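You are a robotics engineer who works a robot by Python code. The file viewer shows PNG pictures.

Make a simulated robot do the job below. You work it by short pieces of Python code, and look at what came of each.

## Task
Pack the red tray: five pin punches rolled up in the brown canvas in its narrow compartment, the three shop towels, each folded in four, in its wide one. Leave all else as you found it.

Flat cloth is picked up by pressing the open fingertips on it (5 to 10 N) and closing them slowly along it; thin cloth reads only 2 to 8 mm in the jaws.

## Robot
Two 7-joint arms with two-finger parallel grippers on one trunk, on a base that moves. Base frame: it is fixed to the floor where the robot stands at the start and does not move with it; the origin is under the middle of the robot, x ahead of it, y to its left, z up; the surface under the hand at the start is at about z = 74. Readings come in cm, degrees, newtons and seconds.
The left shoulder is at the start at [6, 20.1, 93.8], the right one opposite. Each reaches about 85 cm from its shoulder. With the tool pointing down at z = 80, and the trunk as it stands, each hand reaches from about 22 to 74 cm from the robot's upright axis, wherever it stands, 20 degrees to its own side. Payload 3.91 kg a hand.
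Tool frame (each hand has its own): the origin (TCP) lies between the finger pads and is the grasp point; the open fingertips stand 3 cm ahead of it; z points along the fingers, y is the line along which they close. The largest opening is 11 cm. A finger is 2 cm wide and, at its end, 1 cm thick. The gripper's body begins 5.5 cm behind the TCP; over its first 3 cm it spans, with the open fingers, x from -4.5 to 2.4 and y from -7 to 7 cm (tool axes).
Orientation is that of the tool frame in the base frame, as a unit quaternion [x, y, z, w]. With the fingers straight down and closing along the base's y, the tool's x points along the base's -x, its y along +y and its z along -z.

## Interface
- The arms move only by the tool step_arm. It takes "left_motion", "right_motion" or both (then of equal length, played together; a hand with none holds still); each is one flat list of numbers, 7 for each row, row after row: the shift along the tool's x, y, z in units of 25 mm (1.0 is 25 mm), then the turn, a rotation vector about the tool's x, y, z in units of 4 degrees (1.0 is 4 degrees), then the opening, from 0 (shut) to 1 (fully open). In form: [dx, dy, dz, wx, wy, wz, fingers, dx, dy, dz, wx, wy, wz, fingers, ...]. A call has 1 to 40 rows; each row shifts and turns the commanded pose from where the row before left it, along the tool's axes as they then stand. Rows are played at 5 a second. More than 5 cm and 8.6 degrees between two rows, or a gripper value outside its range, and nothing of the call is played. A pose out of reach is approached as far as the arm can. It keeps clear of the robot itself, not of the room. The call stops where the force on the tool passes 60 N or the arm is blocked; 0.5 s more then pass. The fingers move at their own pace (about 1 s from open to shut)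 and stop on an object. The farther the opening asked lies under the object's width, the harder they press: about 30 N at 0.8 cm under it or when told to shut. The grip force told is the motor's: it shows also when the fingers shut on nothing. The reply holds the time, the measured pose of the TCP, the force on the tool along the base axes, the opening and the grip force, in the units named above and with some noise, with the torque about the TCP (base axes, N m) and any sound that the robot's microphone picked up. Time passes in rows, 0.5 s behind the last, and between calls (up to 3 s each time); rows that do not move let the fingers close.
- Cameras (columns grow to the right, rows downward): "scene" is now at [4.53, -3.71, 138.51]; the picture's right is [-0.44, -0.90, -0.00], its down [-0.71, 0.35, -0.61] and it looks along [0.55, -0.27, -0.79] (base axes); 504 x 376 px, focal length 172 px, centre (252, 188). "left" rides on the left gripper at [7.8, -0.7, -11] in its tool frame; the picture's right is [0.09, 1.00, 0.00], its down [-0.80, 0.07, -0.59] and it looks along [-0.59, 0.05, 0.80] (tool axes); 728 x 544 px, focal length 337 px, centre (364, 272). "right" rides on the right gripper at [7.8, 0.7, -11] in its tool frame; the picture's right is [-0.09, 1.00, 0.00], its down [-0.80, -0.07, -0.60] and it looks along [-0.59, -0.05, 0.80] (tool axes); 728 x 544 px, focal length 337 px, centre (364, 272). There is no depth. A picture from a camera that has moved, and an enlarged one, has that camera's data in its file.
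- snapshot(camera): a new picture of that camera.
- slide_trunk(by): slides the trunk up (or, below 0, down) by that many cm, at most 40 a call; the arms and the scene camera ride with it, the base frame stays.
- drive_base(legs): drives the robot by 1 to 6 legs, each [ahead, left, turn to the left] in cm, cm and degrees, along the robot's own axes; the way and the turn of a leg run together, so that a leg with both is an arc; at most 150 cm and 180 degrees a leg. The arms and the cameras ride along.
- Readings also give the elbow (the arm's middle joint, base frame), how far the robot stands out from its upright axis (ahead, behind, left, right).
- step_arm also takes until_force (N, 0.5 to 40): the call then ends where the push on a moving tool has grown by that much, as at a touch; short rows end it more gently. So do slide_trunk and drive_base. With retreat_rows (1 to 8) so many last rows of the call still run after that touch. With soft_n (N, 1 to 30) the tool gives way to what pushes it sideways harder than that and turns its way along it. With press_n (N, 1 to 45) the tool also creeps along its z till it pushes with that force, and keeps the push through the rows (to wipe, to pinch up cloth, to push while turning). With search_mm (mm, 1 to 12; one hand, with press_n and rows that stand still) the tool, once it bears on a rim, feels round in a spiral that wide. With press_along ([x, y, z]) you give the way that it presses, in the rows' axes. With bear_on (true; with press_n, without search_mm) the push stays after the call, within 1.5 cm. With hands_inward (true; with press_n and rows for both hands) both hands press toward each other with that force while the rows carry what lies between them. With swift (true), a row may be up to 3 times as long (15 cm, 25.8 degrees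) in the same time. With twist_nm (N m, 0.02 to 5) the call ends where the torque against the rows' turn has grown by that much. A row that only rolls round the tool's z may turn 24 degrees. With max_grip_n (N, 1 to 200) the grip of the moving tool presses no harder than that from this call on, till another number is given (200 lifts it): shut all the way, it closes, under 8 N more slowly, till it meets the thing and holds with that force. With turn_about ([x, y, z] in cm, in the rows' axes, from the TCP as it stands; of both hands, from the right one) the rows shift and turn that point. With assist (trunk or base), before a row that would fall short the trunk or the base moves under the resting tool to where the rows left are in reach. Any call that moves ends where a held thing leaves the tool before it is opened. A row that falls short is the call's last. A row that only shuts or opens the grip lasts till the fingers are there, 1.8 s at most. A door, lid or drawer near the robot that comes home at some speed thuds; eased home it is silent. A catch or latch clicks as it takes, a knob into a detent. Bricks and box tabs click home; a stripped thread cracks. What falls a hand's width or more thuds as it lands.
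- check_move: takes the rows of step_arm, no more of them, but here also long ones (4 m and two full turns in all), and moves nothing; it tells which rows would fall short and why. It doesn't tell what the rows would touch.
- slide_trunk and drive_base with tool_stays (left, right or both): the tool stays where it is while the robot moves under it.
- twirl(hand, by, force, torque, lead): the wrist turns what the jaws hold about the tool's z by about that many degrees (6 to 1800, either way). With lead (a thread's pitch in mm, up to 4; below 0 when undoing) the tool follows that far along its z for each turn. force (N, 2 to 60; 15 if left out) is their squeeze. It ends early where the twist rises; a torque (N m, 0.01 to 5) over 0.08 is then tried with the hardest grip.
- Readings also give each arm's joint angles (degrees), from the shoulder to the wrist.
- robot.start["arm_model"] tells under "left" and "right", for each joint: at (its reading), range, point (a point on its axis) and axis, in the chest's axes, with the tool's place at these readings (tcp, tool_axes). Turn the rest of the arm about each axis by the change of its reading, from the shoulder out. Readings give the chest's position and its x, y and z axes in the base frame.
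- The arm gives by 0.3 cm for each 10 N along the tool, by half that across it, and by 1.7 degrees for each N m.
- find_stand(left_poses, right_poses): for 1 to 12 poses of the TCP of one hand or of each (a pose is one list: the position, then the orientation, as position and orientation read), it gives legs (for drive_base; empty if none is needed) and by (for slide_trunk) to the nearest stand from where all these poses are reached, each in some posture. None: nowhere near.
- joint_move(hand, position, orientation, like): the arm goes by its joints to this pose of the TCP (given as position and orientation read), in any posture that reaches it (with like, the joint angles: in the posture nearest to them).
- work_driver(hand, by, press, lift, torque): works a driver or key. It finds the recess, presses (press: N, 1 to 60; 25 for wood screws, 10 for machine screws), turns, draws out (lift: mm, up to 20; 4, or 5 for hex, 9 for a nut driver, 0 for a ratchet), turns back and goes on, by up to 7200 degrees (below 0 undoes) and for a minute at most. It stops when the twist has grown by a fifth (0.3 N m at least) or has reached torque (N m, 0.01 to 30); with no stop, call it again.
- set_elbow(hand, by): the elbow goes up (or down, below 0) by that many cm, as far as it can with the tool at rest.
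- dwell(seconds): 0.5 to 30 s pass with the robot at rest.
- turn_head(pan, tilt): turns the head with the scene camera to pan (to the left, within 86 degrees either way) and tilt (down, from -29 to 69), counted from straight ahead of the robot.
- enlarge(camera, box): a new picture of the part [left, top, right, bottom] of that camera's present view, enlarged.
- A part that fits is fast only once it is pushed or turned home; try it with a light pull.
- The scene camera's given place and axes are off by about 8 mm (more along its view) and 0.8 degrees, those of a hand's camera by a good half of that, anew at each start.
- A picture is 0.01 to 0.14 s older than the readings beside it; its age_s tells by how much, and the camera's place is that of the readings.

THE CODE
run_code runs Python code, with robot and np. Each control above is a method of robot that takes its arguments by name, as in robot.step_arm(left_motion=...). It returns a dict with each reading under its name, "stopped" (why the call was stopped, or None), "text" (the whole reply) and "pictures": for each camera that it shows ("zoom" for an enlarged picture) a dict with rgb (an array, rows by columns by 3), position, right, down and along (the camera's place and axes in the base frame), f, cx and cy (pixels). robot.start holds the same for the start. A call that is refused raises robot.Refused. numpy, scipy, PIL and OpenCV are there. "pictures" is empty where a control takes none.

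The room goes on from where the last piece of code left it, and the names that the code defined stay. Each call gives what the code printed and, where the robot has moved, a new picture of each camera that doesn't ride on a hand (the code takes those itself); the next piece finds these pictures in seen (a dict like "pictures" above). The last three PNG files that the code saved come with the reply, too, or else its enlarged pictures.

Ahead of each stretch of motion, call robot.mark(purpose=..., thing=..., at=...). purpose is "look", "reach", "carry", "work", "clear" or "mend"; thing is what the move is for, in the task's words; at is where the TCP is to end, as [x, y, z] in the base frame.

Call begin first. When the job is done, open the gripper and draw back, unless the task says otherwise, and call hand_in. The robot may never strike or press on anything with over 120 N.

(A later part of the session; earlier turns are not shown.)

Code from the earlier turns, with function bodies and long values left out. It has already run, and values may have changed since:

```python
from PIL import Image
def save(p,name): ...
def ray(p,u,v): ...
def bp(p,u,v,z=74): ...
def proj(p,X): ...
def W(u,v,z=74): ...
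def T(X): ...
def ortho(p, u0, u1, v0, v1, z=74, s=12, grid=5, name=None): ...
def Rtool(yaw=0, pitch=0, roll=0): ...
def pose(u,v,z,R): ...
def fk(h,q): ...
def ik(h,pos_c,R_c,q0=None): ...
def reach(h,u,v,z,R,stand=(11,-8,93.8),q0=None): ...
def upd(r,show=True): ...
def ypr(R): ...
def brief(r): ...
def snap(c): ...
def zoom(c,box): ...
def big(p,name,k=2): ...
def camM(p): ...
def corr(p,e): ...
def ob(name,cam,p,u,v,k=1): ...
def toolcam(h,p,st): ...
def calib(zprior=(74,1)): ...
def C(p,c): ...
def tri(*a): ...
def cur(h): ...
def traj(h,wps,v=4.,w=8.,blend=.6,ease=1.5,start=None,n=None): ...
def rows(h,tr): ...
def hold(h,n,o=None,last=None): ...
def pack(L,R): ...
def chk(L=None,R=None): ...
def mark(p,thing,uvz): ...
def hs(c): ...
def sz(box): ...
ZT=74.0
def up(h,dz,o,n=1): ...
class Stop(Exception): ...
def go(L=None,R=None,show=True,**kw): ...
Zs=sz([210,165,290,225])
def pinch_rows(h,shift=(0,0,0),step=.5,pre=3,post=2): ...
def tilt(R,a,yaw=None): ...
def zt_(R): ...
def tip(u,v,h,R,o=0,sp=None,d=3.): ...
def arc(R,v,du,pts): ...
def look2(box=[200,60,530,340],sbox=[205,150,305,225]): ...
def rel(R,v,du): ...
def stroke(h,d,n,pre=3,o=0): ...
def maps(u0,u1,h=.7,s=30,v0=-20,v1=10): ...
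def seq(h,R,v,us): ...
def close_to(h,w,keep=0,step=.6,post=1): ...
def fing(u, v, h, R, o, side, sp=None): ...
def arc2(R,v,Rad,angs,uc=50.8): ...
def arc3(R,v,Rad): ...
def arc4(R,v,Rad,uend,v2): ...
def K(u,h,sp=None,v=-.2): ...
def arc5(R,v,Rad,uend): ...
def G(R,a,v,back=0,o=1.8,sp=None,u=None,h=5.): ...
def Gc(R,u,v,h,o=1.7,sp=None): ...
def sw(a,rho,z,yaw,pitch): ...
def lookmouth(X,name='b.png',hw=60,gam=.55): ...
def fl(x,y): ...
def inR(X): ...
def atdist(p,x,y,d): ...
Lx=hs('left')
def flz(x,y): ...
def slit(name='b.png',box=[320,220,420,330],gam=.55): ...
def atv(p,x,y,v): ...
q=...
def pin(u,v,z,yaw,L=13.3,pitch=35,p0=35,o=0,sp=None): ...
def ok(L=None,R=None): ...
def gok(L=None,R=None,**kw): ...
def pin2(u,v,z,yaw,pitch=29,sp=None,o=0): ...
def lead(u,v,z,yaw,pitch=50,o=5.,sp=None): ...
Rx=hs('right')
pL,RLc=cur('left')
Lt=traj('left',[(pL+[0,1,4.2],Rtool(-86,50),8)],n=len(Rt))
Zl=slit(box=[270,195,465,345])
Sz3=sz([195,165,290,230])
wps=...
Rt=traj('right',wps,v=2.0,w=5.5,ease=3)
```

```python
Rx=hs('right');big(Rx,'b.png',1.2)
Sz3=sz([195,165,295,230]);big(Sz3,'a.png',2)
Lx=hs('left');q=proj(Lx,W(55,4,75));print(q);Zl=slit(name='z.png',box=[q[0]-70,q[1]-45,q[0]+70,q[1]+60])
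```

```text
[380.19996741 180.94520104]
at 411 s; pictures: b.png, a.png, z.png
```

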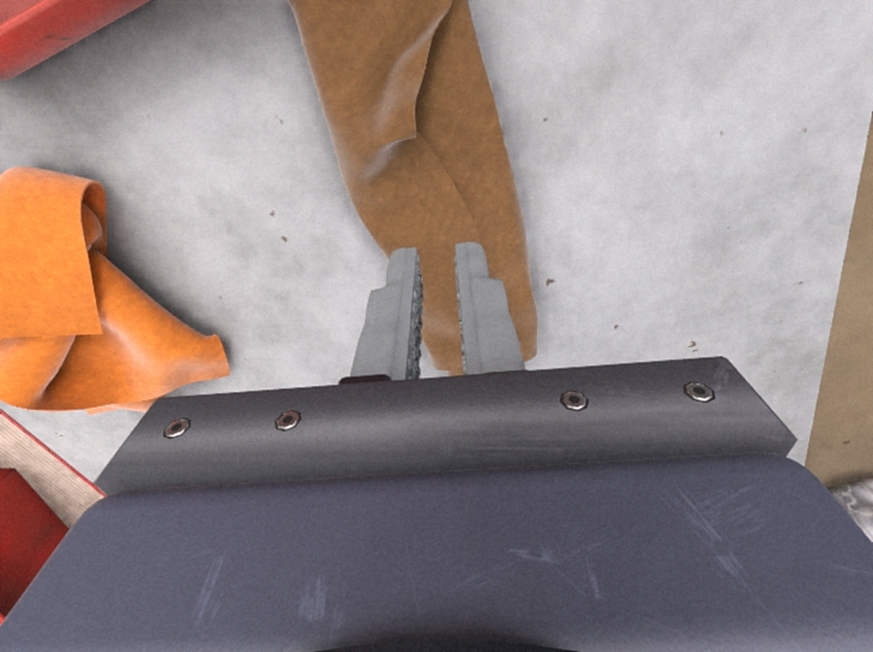

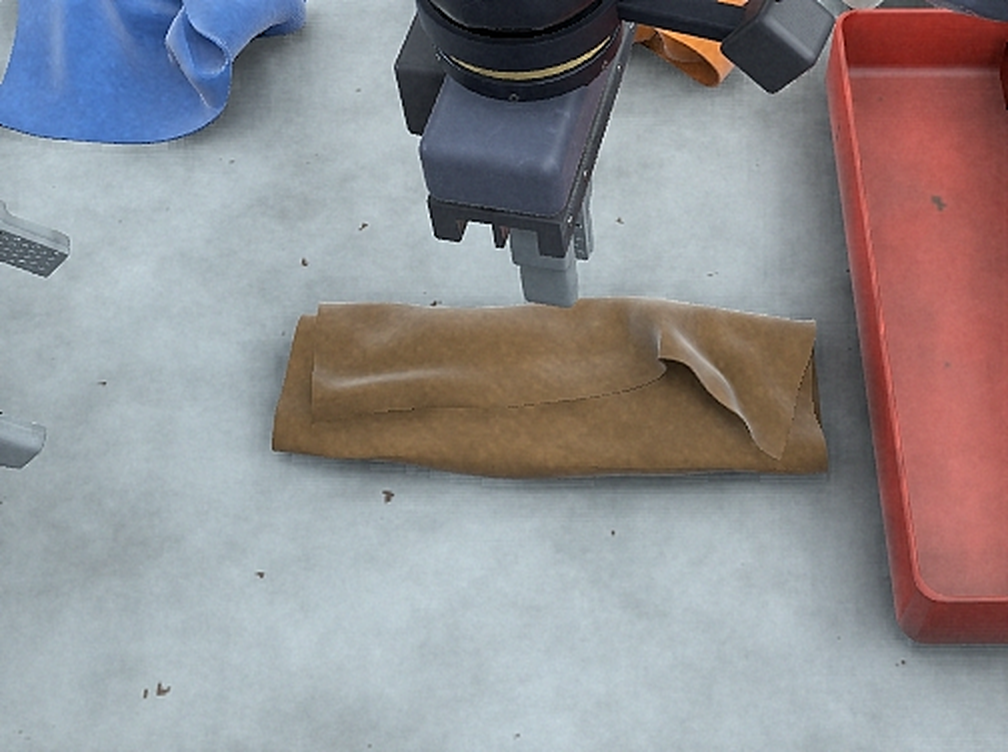

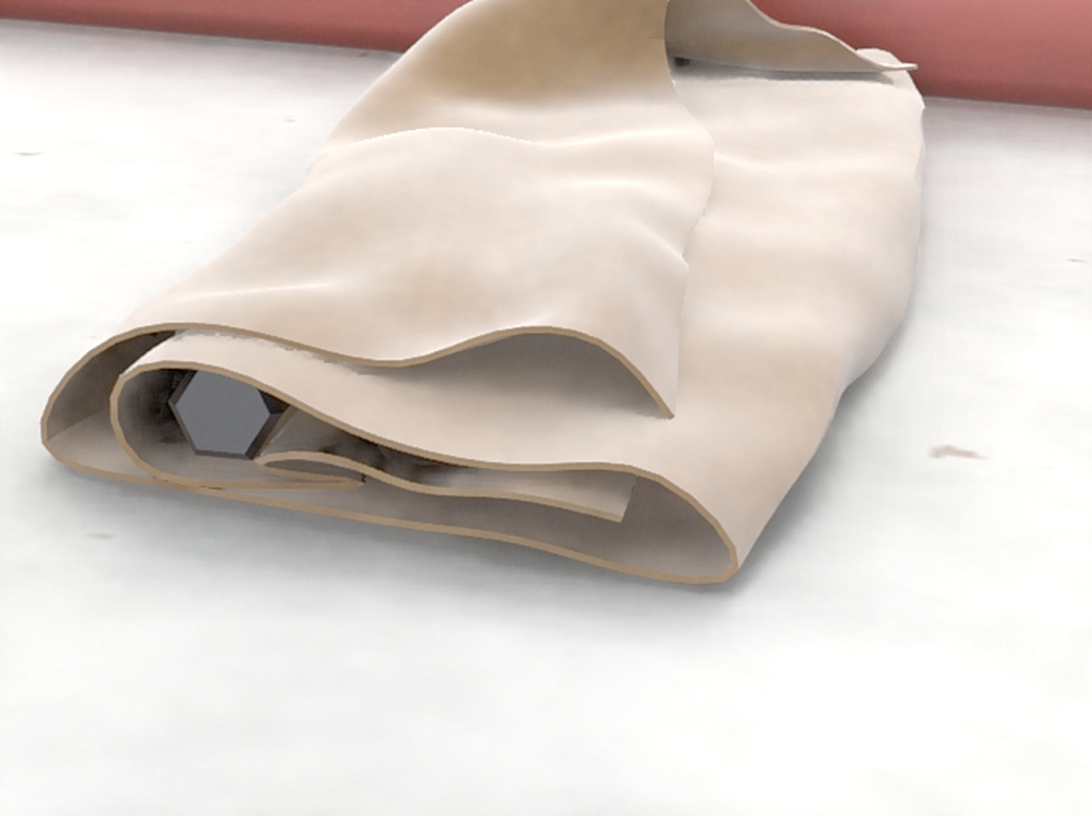

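```python
import linecache
ks=[k for k in linecache.cache if str(k).startswith('code')]
ks.sort(key=lambda s:int(''.join(c for c in s if c.isdigit()) or 0))
print(ks)
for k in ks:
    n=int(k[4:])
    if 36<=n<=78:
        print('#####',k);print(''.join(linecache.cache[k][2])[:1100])
```

```text
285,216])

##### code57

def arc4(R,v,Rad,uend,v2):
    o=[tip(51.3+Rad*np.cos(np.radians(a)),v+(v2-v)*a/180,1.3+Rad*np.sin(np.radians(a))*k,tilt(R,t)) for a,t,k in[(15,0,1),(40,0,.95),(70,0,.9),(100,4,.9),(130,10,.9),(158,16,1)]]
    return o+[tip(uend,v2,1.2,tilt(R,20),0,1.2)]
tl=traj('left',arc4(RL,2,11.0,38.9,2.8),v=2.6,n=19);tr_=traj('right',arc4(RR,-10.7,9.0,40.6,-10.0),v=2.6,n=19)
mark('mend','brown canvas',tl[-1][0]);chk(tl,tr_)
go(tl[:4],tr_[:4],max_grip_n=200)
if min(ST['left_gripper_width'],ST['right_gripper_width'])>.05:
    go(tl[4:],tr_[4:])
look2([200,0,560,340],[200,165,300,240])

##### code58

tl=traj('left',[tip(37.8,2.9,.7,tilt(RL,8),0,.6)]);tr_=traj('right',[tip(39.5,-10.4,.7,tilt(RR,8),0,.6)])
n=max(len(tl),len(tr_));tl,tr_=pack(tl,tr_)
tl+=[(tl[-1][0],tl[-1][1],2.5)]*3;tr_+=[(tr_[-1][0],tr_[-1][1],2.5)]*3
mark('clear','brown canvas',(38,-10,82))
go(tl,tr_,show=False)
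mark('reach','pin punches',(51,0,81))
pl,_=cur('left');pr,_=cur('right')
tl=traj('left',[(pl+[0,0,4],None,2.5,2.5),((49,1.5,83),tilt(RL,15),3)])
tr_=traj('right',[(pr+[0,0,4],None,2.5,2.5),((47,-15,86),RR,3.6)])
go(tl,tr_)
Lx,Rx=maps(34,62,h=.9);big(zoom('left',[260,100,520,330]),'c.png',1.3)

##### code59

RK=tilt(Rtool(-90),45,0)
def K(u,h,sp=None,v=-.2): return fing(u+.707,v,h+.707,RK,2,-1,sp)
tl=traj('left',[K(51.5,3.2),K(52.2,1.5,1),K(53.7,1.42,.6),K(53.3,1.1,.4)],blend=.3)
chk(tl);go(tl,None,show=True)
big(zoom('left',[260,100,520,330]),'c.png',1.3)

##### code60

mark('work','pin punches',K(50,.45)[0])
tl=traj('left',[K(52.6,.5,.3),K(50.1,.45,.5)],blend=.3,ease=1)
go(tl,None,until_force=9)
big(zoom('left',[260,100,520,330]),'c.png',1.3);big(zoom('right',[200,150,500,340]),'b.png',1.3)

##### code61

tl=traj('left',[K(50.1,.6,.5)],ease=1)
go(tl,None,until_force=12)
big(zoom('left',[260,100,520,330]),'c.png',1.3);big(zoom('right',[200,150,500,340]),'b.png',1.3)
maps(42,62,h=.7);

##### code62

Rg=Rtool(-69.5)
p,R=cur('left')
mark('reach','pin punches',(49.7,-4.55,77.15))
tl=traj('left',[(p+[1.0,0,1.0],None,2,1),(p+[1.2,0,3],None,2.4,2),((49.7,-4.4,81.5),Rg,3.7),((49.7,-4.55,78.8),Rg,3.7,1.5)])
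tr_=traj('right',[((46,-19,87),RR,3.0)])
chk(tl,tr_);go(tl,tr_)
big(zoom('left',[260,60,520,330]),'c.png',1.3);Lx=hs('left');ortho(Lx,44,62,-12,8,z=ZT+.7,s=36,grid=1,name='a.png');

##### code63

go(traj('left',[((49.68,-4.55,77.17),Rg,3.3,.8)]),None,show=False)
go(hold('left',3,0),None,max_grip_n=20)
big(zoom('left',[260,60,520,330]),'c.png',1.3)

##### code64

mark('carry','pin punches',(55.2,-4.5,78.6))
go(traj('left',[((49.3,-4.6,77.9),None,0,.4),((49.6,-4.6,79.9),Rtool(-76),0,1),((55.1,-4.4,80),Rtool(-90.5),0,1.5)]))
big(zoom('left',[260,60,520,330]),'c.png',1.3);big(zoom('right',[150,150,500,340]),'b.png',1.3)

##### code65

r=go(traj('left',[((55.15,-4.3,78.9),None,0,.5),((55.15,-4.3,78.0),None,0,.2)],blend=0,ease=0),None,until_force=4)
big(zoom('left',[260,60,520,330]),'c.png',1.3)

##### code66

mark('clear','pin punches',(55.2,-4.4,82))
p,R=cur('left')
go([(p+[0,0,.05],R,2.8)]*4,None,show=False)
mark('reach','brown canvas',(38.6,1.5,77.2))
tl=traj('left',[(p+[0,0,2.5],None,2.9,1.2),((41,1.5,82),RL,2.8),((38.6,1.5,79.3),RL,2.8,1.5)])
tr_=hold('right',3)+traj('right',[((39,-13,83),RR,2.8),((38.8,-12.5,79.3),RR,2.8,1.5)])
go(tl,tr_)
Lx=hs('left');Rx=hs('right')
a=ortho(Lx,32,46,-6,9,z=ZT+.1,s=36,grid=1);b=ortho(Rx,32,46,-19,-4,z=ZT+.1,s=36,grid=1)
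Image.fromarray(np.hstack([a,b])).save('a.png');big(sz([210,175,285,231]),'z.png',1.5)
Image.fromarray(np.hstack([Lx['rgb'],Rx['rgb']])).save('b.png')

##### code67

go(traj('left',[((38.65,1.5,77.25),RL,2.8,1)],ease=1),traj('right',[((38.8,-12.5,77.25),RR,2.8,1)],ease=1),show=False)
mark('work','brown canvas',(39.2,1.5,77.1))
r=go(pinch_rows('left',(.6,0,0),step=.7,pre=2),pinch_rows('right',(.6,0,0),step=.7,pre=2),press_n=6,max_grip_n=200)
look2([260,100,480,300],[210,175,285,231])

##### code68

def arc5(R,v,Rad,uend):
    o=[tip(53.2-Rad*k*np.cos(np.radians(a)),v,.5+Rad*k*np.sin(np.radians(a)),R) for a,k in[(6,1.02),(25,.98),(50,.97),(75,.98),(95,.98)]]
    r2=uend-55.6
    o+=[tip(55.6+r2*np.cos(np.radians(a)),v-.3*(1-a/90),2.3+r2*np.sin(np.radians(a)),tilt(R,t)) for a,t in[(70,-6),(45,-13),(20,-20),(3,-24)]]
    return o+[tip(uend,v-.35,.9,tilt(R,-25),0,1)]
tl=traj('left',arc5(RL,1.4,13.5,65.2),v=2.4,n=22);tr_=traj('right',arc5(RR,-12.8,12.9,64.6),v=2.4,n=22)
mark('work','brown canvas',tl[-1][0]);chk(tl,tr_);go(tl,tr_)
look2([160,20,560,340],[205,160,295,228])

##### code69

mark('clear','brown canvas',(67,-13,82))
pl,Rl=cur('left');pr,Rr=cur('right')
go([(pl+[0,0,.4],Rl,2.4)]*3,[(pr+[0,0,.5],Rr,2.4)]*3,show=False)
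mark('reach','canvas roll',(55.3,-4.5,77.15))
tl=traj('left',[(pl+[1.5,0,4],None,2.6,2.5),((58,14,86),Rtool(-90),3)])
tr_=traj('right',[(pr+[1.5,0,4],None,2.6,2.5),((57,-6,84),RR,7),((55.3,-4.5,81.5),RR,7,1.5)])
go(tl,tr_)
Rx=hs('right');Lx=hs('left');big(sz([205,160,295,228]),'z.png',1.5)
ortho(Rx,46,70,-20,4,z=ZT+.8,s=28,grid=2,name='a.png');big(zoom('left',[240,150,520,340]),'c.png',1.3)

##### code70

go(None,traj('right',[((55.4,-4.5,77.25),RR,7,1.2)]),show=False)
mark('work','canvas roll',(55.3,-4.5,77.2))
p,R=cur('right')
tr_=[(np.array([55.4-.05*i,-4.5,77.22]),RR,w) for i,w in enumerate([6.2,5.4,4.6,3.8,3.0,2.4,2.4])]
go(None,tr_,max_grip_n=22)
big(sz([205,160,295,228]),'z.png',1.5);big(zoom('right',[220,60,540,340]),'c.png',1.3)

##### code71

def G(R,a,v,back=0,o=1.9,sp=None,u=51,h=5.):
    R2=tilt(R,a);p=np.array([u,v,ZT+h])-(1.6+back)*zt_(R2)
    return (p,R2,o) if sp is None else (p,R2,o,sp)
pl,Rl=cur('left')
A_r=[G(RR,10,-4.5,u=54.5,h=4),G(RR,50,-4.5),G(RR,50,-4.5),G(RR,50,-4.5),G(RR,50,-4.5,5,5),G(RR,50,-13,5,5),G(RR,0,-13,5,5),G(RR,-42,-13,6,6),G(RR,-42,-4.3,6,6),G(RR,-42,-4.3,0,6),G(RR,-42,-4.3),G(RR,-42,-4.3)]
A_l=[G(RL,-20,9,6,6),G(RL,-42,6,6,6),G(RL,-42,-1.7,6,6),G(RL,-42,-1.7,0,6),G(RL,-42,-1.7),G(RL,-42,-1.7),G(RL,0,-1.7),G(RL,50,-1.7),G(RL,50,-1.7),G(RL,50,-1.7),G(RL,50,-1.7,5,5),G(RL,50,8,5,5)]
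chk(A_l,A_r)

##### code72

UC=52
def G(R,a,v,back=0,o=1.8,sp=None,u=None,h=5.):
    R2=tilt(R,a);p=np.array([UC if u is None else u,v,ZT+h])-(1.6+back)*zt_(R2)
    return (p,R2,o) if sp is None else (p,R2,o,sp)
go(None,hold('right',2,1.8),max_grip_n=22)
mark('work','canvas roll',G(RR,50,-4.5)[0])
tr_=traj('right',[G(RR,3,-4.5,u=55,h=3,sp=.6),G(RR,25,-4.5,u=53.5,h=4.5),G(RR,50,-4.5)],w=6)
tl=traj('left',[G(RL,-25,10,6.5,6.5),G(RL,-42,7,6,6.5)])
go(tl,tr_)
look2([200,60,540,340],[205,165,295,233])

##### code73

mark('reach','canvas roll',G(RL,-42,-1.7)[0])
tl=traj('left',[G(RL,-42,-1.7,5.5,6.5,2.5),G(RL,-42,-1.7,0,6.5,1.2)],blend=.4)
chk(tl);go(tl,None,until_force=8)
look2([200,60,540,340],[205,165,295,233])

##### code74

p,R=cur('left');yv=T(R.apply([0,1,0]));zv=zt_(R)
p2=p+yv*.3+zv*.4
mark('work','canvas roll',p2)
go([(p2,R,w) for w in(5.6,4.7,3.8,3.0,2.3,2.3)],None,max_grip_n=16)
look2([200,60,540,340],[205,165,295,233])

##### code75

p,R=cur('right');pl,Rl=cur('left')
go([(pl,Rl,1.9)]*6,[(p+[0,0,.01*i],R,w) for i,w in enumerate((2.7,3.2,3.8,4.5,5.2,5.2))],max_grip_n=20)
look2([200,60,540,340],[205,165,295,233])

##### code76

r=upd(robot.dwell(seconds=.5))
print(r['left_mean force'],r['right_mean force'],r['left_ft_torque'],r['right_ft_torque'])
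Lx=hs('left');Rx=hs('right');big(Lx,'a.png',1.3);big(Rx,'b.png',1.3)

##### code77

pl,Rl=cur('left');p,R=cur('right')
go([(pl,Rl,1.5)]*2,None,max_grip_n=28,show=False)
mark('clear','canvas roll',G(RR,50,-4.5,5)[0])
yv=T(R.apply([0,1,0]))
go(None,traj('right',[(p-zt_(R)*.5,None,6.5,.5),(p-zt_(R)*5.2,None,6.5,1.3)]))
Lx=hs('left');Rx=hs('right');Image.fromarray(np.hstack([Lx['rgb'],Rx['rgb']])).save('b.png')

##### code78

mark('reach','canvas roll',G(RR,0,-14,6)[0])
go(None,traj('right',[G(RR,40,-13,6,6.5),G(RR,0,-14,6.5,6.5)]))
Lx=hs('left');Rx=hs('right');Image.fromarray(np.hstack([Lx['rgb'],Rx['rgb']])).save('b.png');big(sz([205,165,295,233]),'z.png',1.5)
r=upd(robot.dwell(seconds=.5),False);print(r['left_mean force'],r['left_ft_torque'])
at 411 s; pictures: none, as the robot has not moved
```

```python
RLs=Rtool(-90);RRs=Rtool(90)
Lt=traj('left',[((53.3,7,84),Rtool(-90,15),4),((53.3,.8,82.0),RLs,3.6,2)],v=2.5)
Rt=traj('right',[((53.5,-12.5,85),RRs,3.6),((53.3,-13.5,83),RRs,3.6,1.5)],v=2.5)
mark('mend','brown canvas',Lt[-1][0])
ZA=Zl;RA=Rx;SA=Sz3
gok(Lt,Rt)
Lx=hs('left');Rx=hs('right')
ZL=C(zoom('left',[250,40,490,300]),'left');ZR=C(zoom('right',[240,20,500,300]),'right')
Image.fromarray(ZL['rgb']).save('a.png');Image.fromarray(ZR['rgb']).save('b.png')
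a=ortho(Lx,46,62,-6,9,z=ZT+1.3,s=36,grid=1);b=ortho(Rx,46,62,-22,-6,z=ZT+1.3,s=36,grid=1)
Image.fromarray(np.hstack([a,b])).save('z.png')
```

```text
t=414.2 stop=None
 left: uvz=[53.31  0.81 81.92] z=[ 0.  0. -1.] y=[1. 0. 0.] F=[0.6 0.2 0.5] w=3.68 g=0.1 q=[-40, 36, -25, 106, -6, 47, -67]
 right: uvz=[ 53.28 -13.47  82.93] z=[-0.  0. -1.] y=[-1.  0.  0.] F=[ 0.7  0.3 -0.9] w=3.6 g=0.1 q=[-31, 35, -8, 104, -17, 51, -54] 
  ["left joints allow a turn about the tool's z of: [140.0, -300.0]", "right joints allow a turn about the tool's z of: [280.0, -150.0]"] chest z 93.74
at 414 s; pictures: scene, a.png, b.png, z.png
```

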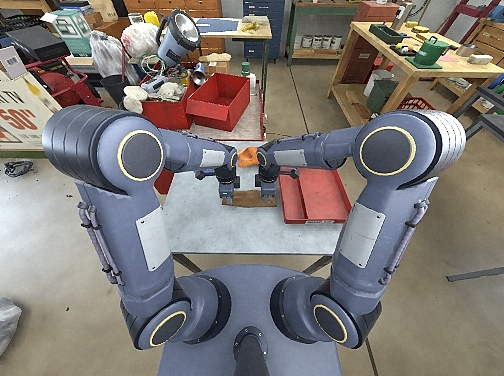

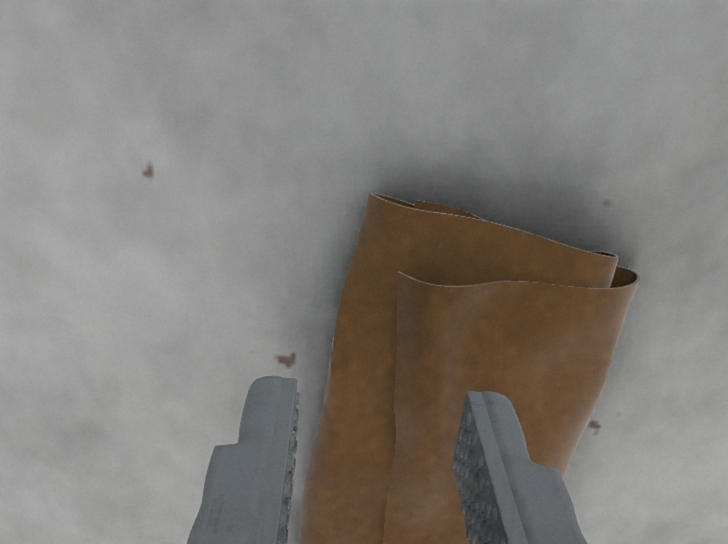

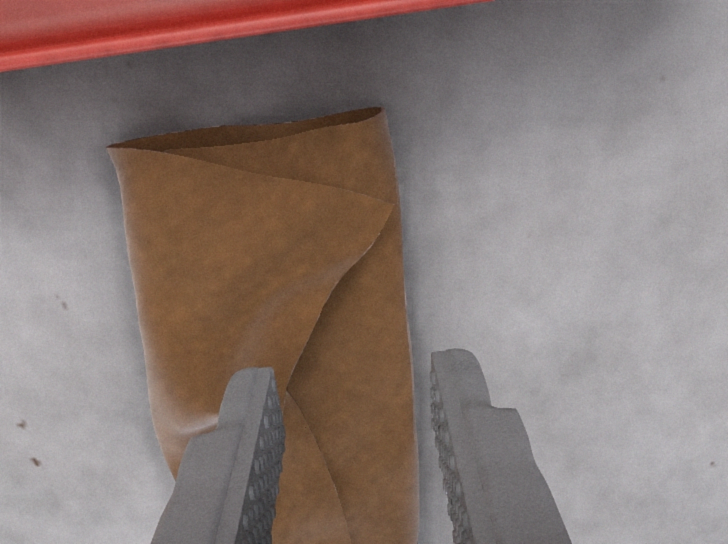

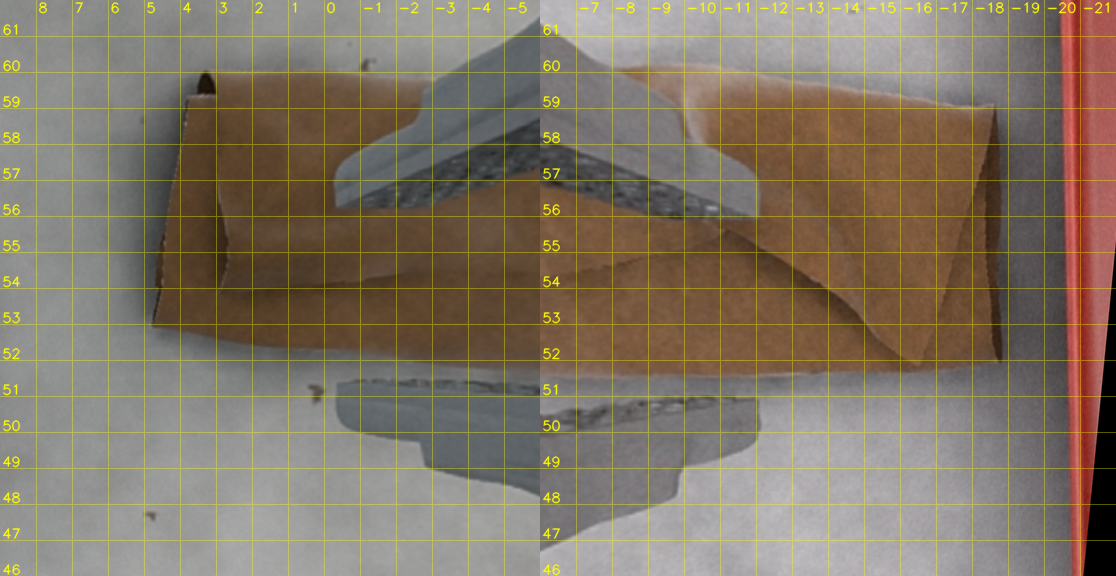

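```python
print('L corner',tri((ZL,398,271),(ZA,*fl(673,416))))
print('L arch',tri((ZL,447,286),(ZA,*fl(545,329))))
print('L valley',tri((ZL,515,281),(ZA,*fl(390,364))))
print('2nd top',tri((ZL,440,212),(ZA,*fl(620,466))))
print('R corner',tri((ZR,393,206),(SA,778/2,457/2)))
print('R kink',tri((RA,416/1.2,137/1.2),(SA,661/2,356/2)))
print('R mid edge',tri((ZR,340,272),(SA,733/2,410/2)))
print('R N corner',tri((ZR,108,148),(SA,815/2,321/2)))
print('R F corner',tri((ZR,382,108),(SA,828/2,470/2)))
for p in [(661,356),(690,370),(715,392),(733,410),(750,432)]:
    print(p,[ (T(bp(SA,p[0]/2,p[1]/2,z)).round(1)[:2],proj(ZR,bp(SA,p[0]/2,p[1]/2,z)).round()) for z in (75.5,76.5,77.5)])
big(ZR,'b.png',1.4)
```

```text
L corner (array([53.86,  2.92, 75.2 ]), np.float64(0.02))
L arch (array([55.14,  2.91, 75.95]), np.float64(0.11))
L valley (array([56.82,  3.  , 75.47]), np.float64(0.0))
2nd top (array([54.44,  4.44, 75.19]), np.float64(0.24))
R corner (array([ 51.89, -16.53,  75.69]), np.float64(0.04))
R kink (array([ 55.61, -11.63,  77.63]), np.float64(0.01))
R mid edge (array([ 53.62, -14.89,  76.23]), np.float64(0.3))
R N corner (array([ 59.06, -18.62,  75.28]), np.float64(0.03))
R F corner (array([ 51.96, -18.73,  74.56]), np.float64(0.01))
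(661, 356) [(array([ 57. , -11.8]), array([240., 382.])), (array([ 56.3, -11.7]), array([257., 397.])), (array([ 55.7, -11.6]), array([276., 414.]))]
(690, 370) [(array([ 56.3, -13. ]), array([255., 343.])), (array([ 55.6, -12.9]), array([273., 359.])), (array([ 55. , -12.8]), array([293., 375.]))]
(715, 392) [(array([ 55.2, -14. ]), array([285., 307.])), (array([ 54.6, -13.9]), array([305., 322.])), (array([ 53.9, -13.8]), array([326., 338.]))]
(733, 410) [(array([ 54.3, -14.8]), array([312., 280.])), (array([ 53.7, -14.6]), array([333., 294.])), (array([ 53.1, -14.5]), array([355., 310.]))]
(750, 432) [(array([ 53.2, -15.4]), array([347., 253.])), (array([ 52.6, -15.3]), array([369., 267.])), (array([ 52.1, -15.2]), array([393., 282.]))]
at 414 s; pictures: b.png
```

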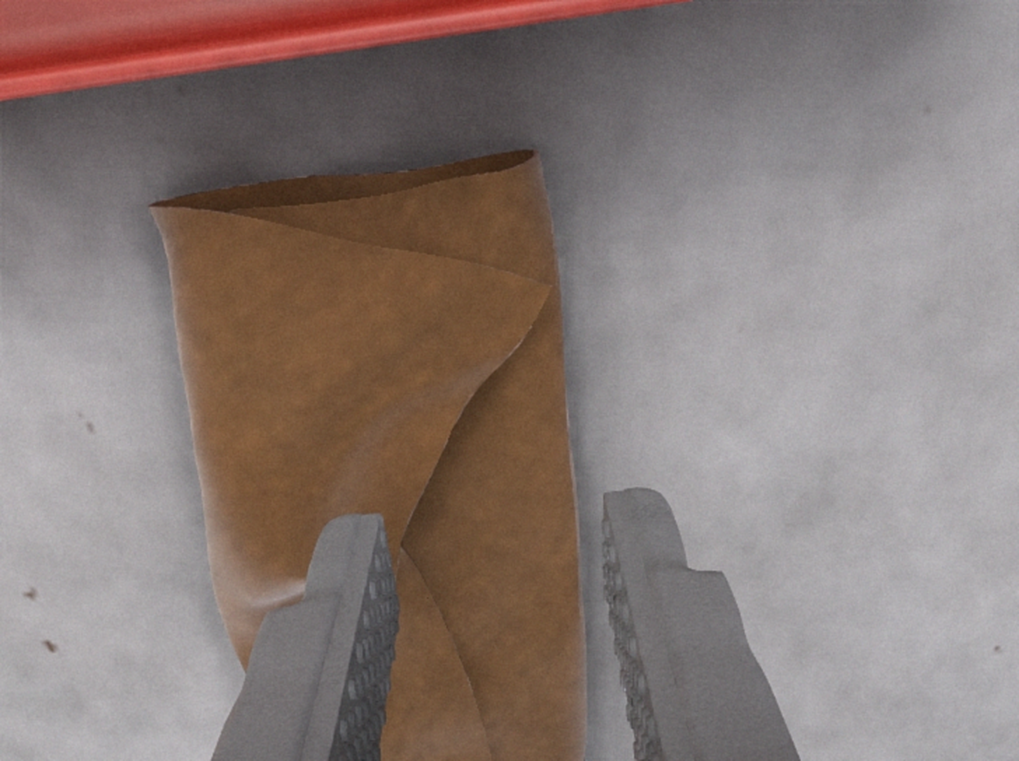

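```python
RH=tilt(Rtool(84),35,0)
def hook(u,v,z,o,sp=None,R=None): return fing(u,v,z-ZT,RH if R is None else R,o,-1,sp)
Rt=traj('right',[hook(52.4,-12.9,77.6,3.2),hook(53.6,-13.0,76.2,3.2,1.0),hook(55.7,-13.2,76.0,3.2,.7)],v=2,w=7,blend=.4)
Rt+=[hook(55.7,-13.2,76.05,o) for o in (2.6,2.0,1.4,.8,.2,0,0,0)]
mark('mend','brown canvas',Rt[-1][0])
gok(None,Rt,max_grip_n=30)
Rx=hs('right');big(Rx,'b.png',1.2);Lx=hs('left');big(Lx,'a.png',1.2)
```

```text
t=418.3 stop=None
 left: uvz=[53.31  0.84 81.92] z=[ 0.  0. -1.] y=[1. 0. 0.] F=[0.5 0.2 0.8] w=3.68 g=0.0 q=[-40, 36, -25, 106, -6, 47, -67]
 right: uvz=[ 54.05 -13.25  78.57] z=[ 0.57 -0.   -0.82] y=[-0.81  0.1  -0.57] F=[ 0.2  0.4 -1. ] w=0.16 g=17.7 q=[-74, 55, -54, 127, -45, -6, -3] 
  ["right joints allow a turn about the tool's z of: [310.0, -130.0]"] chest z 93.74
at 418 s; pictures: scene, b.png, a.png
```

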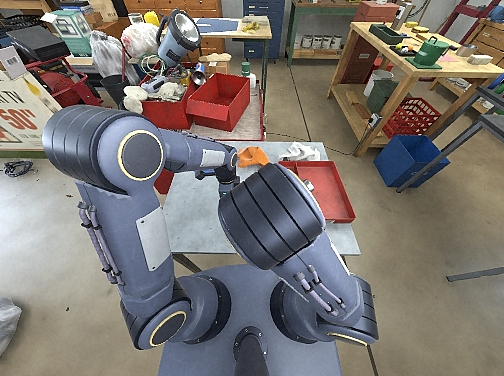

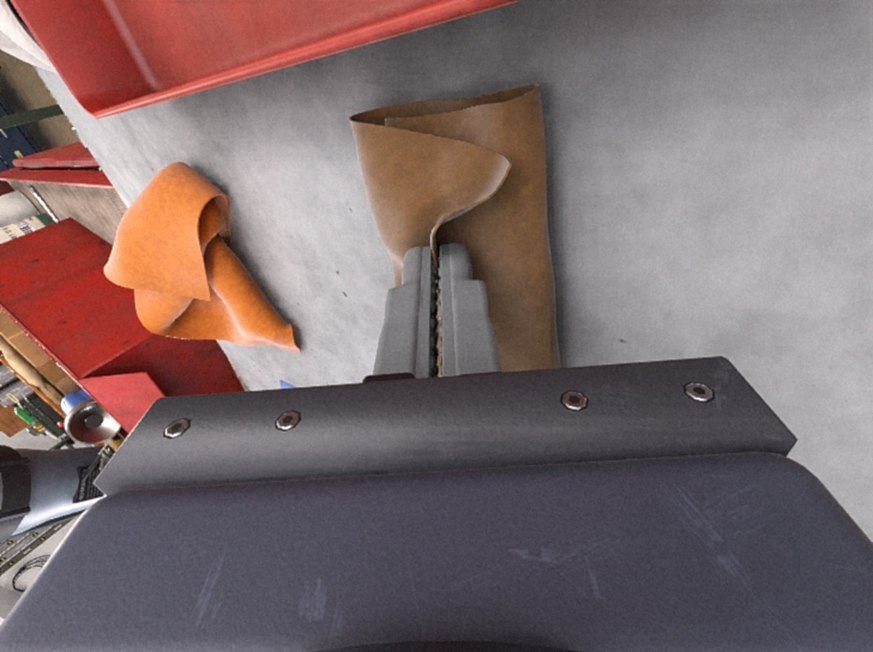

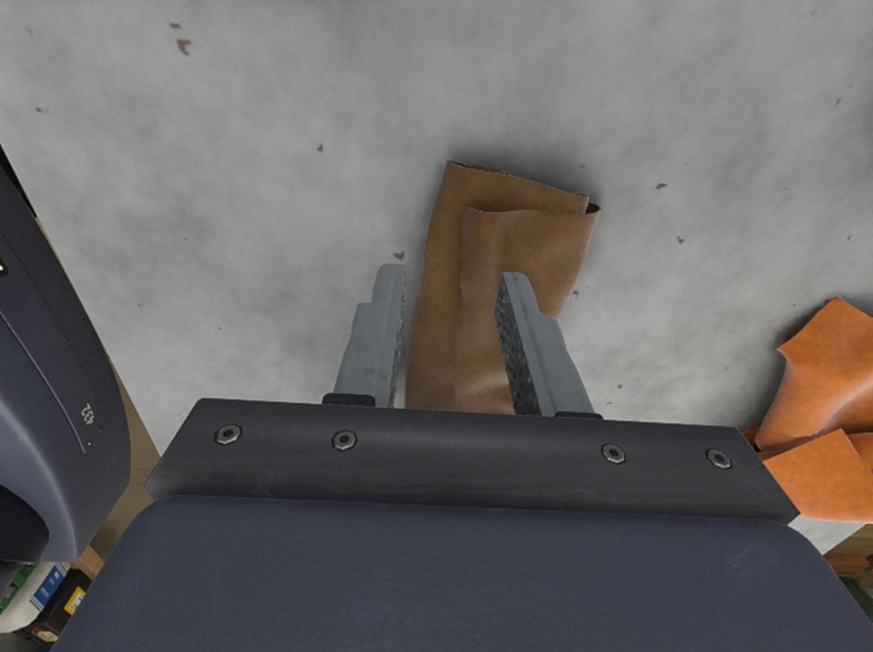

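```python
Rt=traj('right',[tip(56.6,-13.2,3.9,tilt(Rtool(88),20,0)),tip(58.4,-13.2,5.2,tilt(RRs,5,0)),tip(60.2,-13.2,5.4,tilt(RRs,-3,0))],v=1.2,w=6)
Lt=traj('left',[((55,.8,85),RLs,4.5),((59.5,.5,85),RLs,5)],v=2)
mark('mend','brown canvas',Rt[-1][0])
gok(Lt,Rt)
Rx=hs('right');big(Rx,'b.png',1.2);Lx=hs('left');big(Lx,'a.png',1.2);Sz3=sz([195,160,295,230]);big(Sz3,'z.png',2)
```

```text
t=420.6 stop=None
 left: uvz=[59.52  0.46 85.04] z=[-0.  0. -1.] y=[ 1.   -0.01 -0.  ] F=[0.5 0.  0.2] w=4.96 g=0.1 q=[-36, 40, -24, 91, -5, 58, -71]
 right: uvz=[ 60.26 -13.21  82.47] z=[-0.05  0.   -1.  ] y=[-1.    0.    0.05] F=[ 0.4  0.3 -0.9] w=0.16 g=18.3 q=[-20, 44, 1, 86, -21, 61, -56] 
  ["left joints allow a turn about the tool's z of: [130.0, -160.0]", "right joints allow a turn about the tool's z of: [280.0, -130.0]"] chest z 93.74
at 421 s; pictures: scene, b.png, a.png, z.png
```

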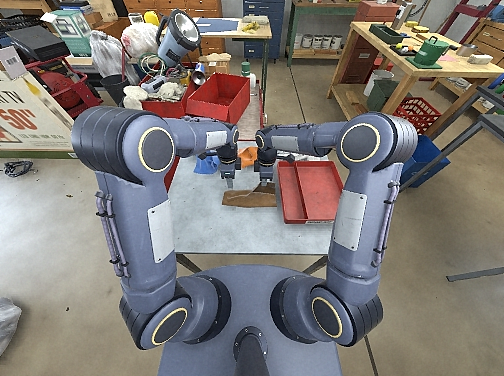

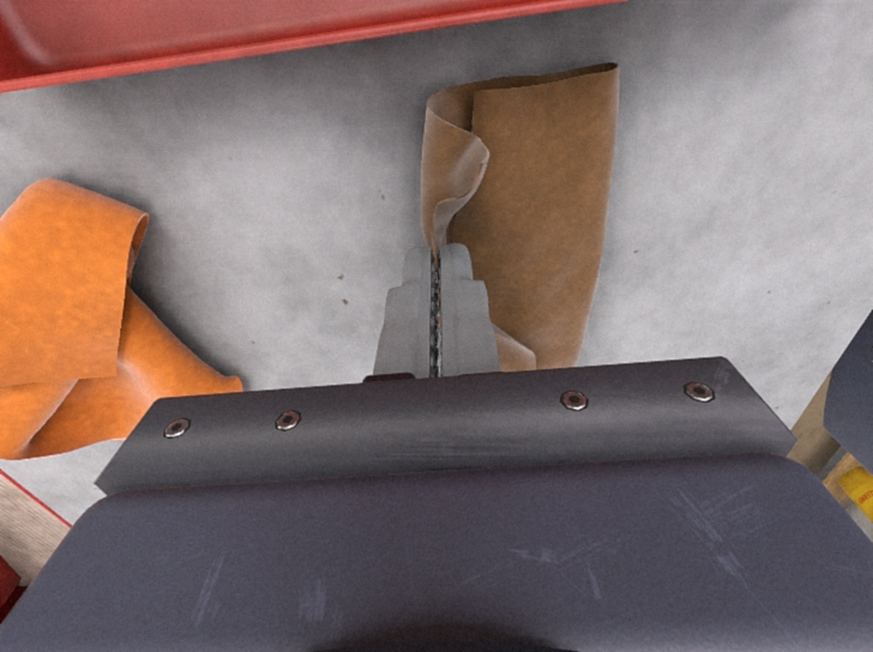

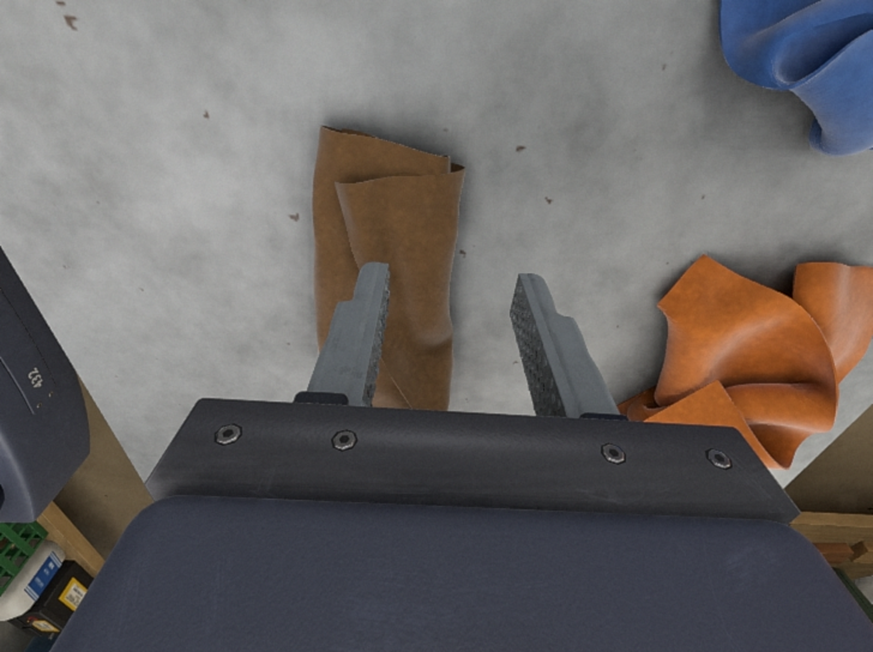

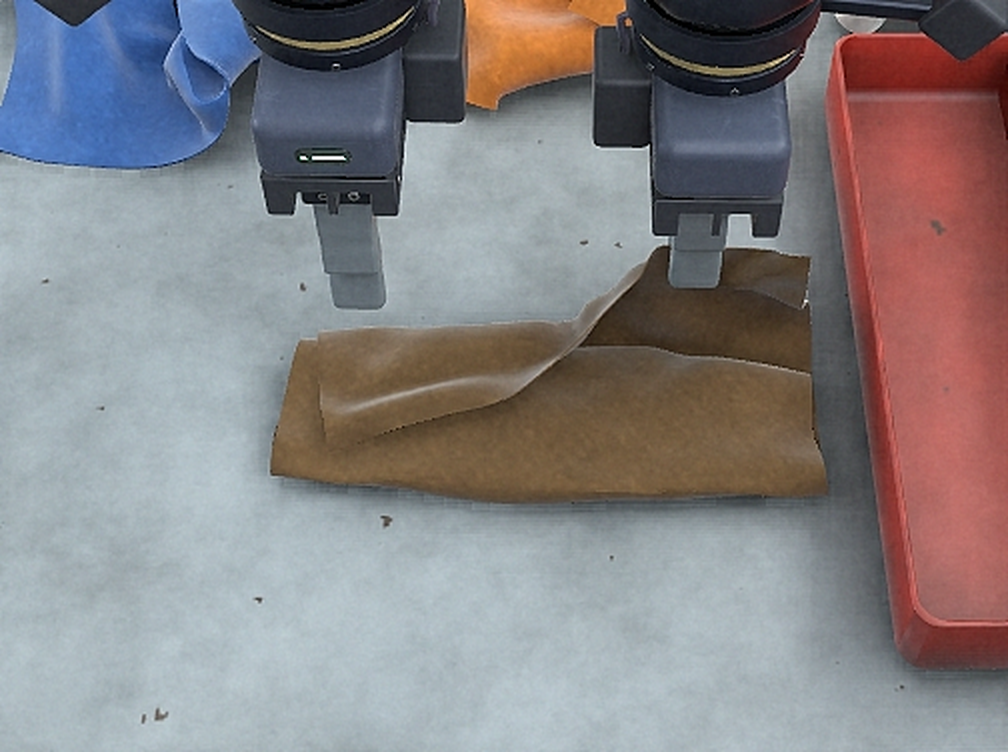

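```python
Rt=traj('right',[tip(63,-13.8,5.6,tilt(RRs,-10,0)),tip(65.3,-14.4,4.6,tilt(RRs,-20,0))],v=1.2,w=6)
mark('mend','brown canvas',Rt[-1][0])
gok(None,Rt)
Lx=hs('left');big(Lx,'a.png',1.2);Sz3=sz([195,160,295,230]);big(Sz3,'z.png',2)
```

```text
t=422.5 stop=None
 left: uvz=[59.52  0.46 85.04] z=[-0.  0. -1.] y=[ 1.   -0.01 -0.  ] F=[0.5 0.2 0.3] w=4.96 g=0.1 q=[-36, 40, -24, 91, -5, 58, -71]
 right: uvz=[ 66.34 -14.4   81.3 ] z=[-0.34  0.   -0.94] y=[-0.94 -0.    0.34] F=[-0.4  0.5 -1.7] w=0.16 g=17.7 q=[-14, 63, 3, 52, -15, 90, -67] 
  ["right joints allow a turn about the tool's z of: [260.0, -120.0]"] chest z 93.74
at 423 s; pictures: scene, a.png, z.png
```

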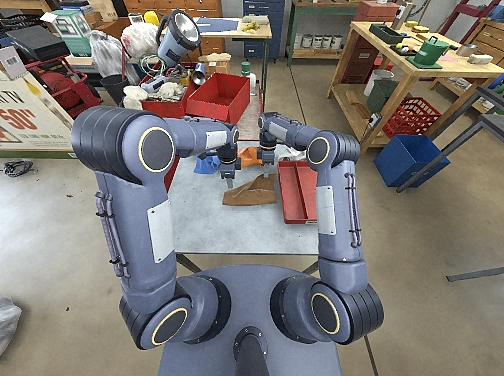

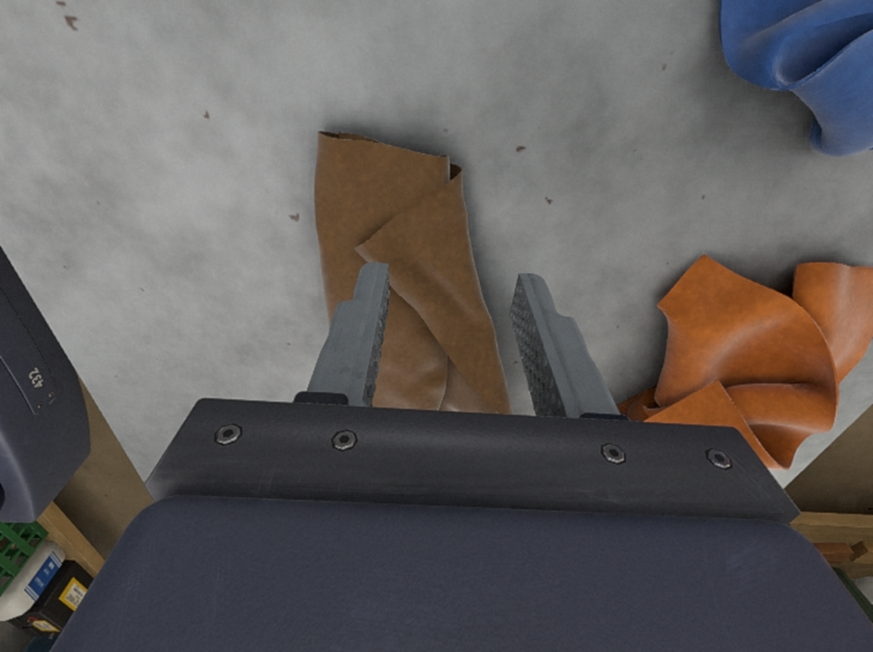

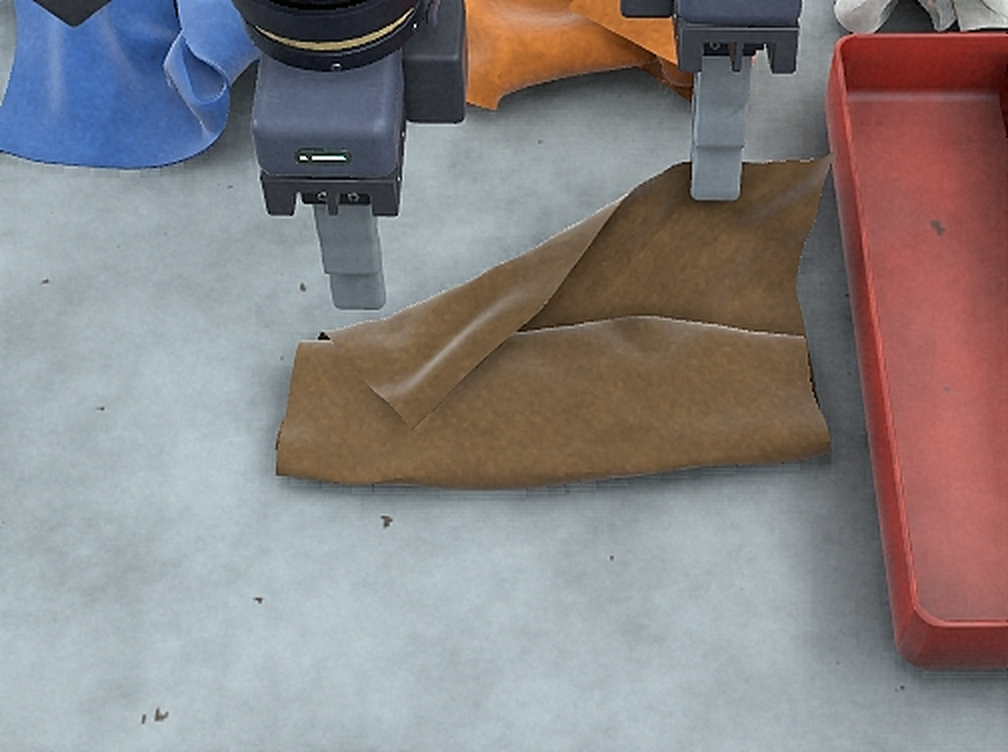

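```python
ZL=C(zoom('left',[260,110,440,345]),'left');big(ZL,'a.png',1.4)
print('corner',tri((Lx,356/1.2,248/1.2),(Sz3,413/2,428/2)))
for p in [(440,402),(470,376),(510,338),(545,305),(590,245)]:
    print(p,[ (T(bp(Sz3,p[0]/2,p[1]/2,z)).round(1)[:2],(proj(ZL,bp(Sz3,p[0]/2,p[1]/2,z))*1.4).round()) for z in (75.5,76.5,77.5)])
print('fold L',tri((Lx,459/1.2,175/1.2),(Sz3,330/2,338/2)))
```

```text
corner (array([54.6 , -1.3 , 75.46]), np.float64(0.08))
(440, 402) [(array([55.8, -2.3]), array([394., 360.])), (array([55.2, -2.4]), array([358., 384.])), (array([54.6, -2.5]), array([319., 410.]))]
(470, 376) [(array([57.2, -3.6]), array([456., 414.])), (array([56.5, -3.6]), array([422., 439.])), (array([55.9, -3.7]), array([386., 465.]))]
(510, 338) [(array([59.2, -5.2]), array([542., 484.])), (array([58.5, -5.3]), array([511., 509.])), (array([57.8, -5.3]), array([478., 535.]))]
(545, 305) [(array([61. , -6.8]), array([613., 541.])), (array([60.2, -6.8]), array([584., 566.])), (array([59.5, -6.8]), array([554., 593.]))]
(590, 245) [(array([64.3, -8.8]), array([738., 614.])), (array([63.6, -8.8]), array([713., 638.])), (array([62.8, -8.7]), array([686., 665.]))]
fold L (array([59.94,  2.77, 74.34]), np.float64(0.09))
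at 423 s; pictures: a.png
```

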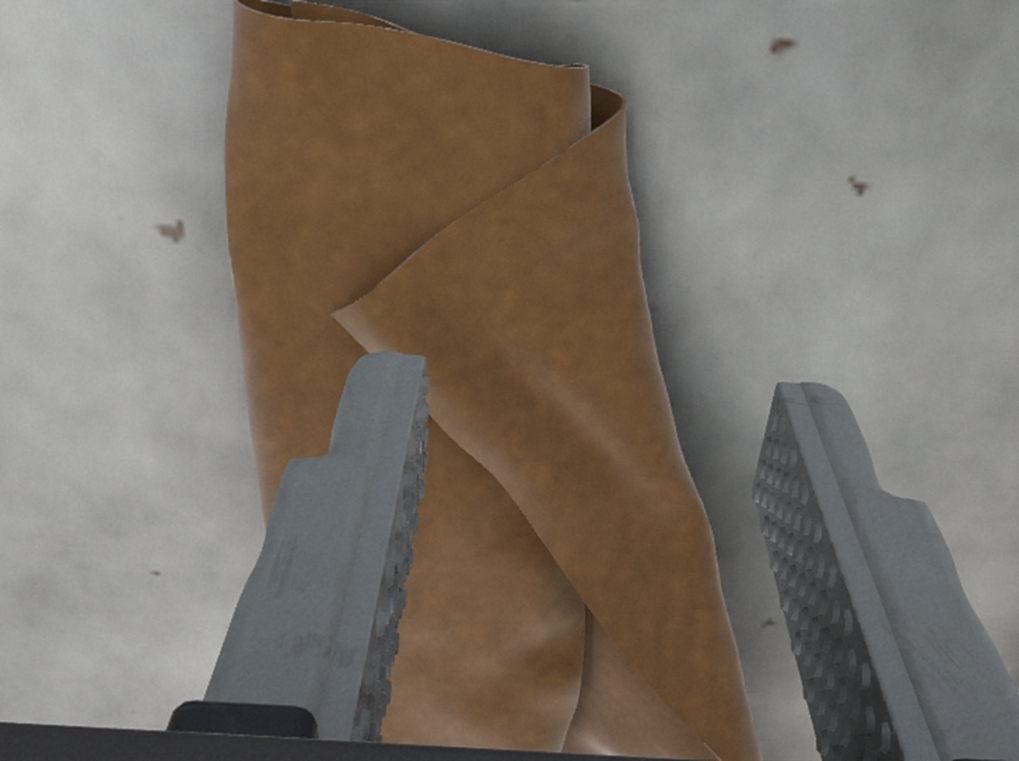

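```python
RG=Rtool(-60);d30=np.array([np.cos(np.radians(30)),np.sin(np.radians(30)),0])
c0=np.array([59.1,-1.85,78.62])
Lt=traj('left',[(c0+[0,0,2.5],RG,7.2),(c0,RG,7.2,1.2)],v=2,w=7)
Lt+=[(c0+d30*2.4*(1-o/7.2),RG,o) for o in np.linspace(6.4,0,9)]+[(c0+d30*2.4,RG,0)]*2
mark('mend','brown canvas',Lt[-1][0])
gok(Lt,None,max_grip_n=30)
ZL=C(zoom('left',[260,90,480,345]),'left');big(ZL,'a.png',1.4);Sz3=sz([195,160,295,230]);big(Sz3,'z.png',2)
```

```text
t=426.4 stop=None
 left: uvz=[61.24 -0.66 78.66] z=[-0. -0. -1.] y=[ 0.87  0.5  -0.  ] F=[ 0.4 -0.   0.4] w=0.2 g=12.3 q=[-37, 51, -29, 89, 4, 50, -46]
 right: uvz=[ 66.32 -14.42  81.34] z=[-0.34  0.   -0.94] y=[-0.94  0.    0.34] F=[-0.4  0.4 -1.8] w=0.16 g=17.9 q=[-14, 63, 3, 53, -15, 90, -67] 
  ["left joints allow a turn about the tool's z of: [160.0, -260.0]"] chest z 93.83
at 427 s; pictures: scene, a.png, z.png
```

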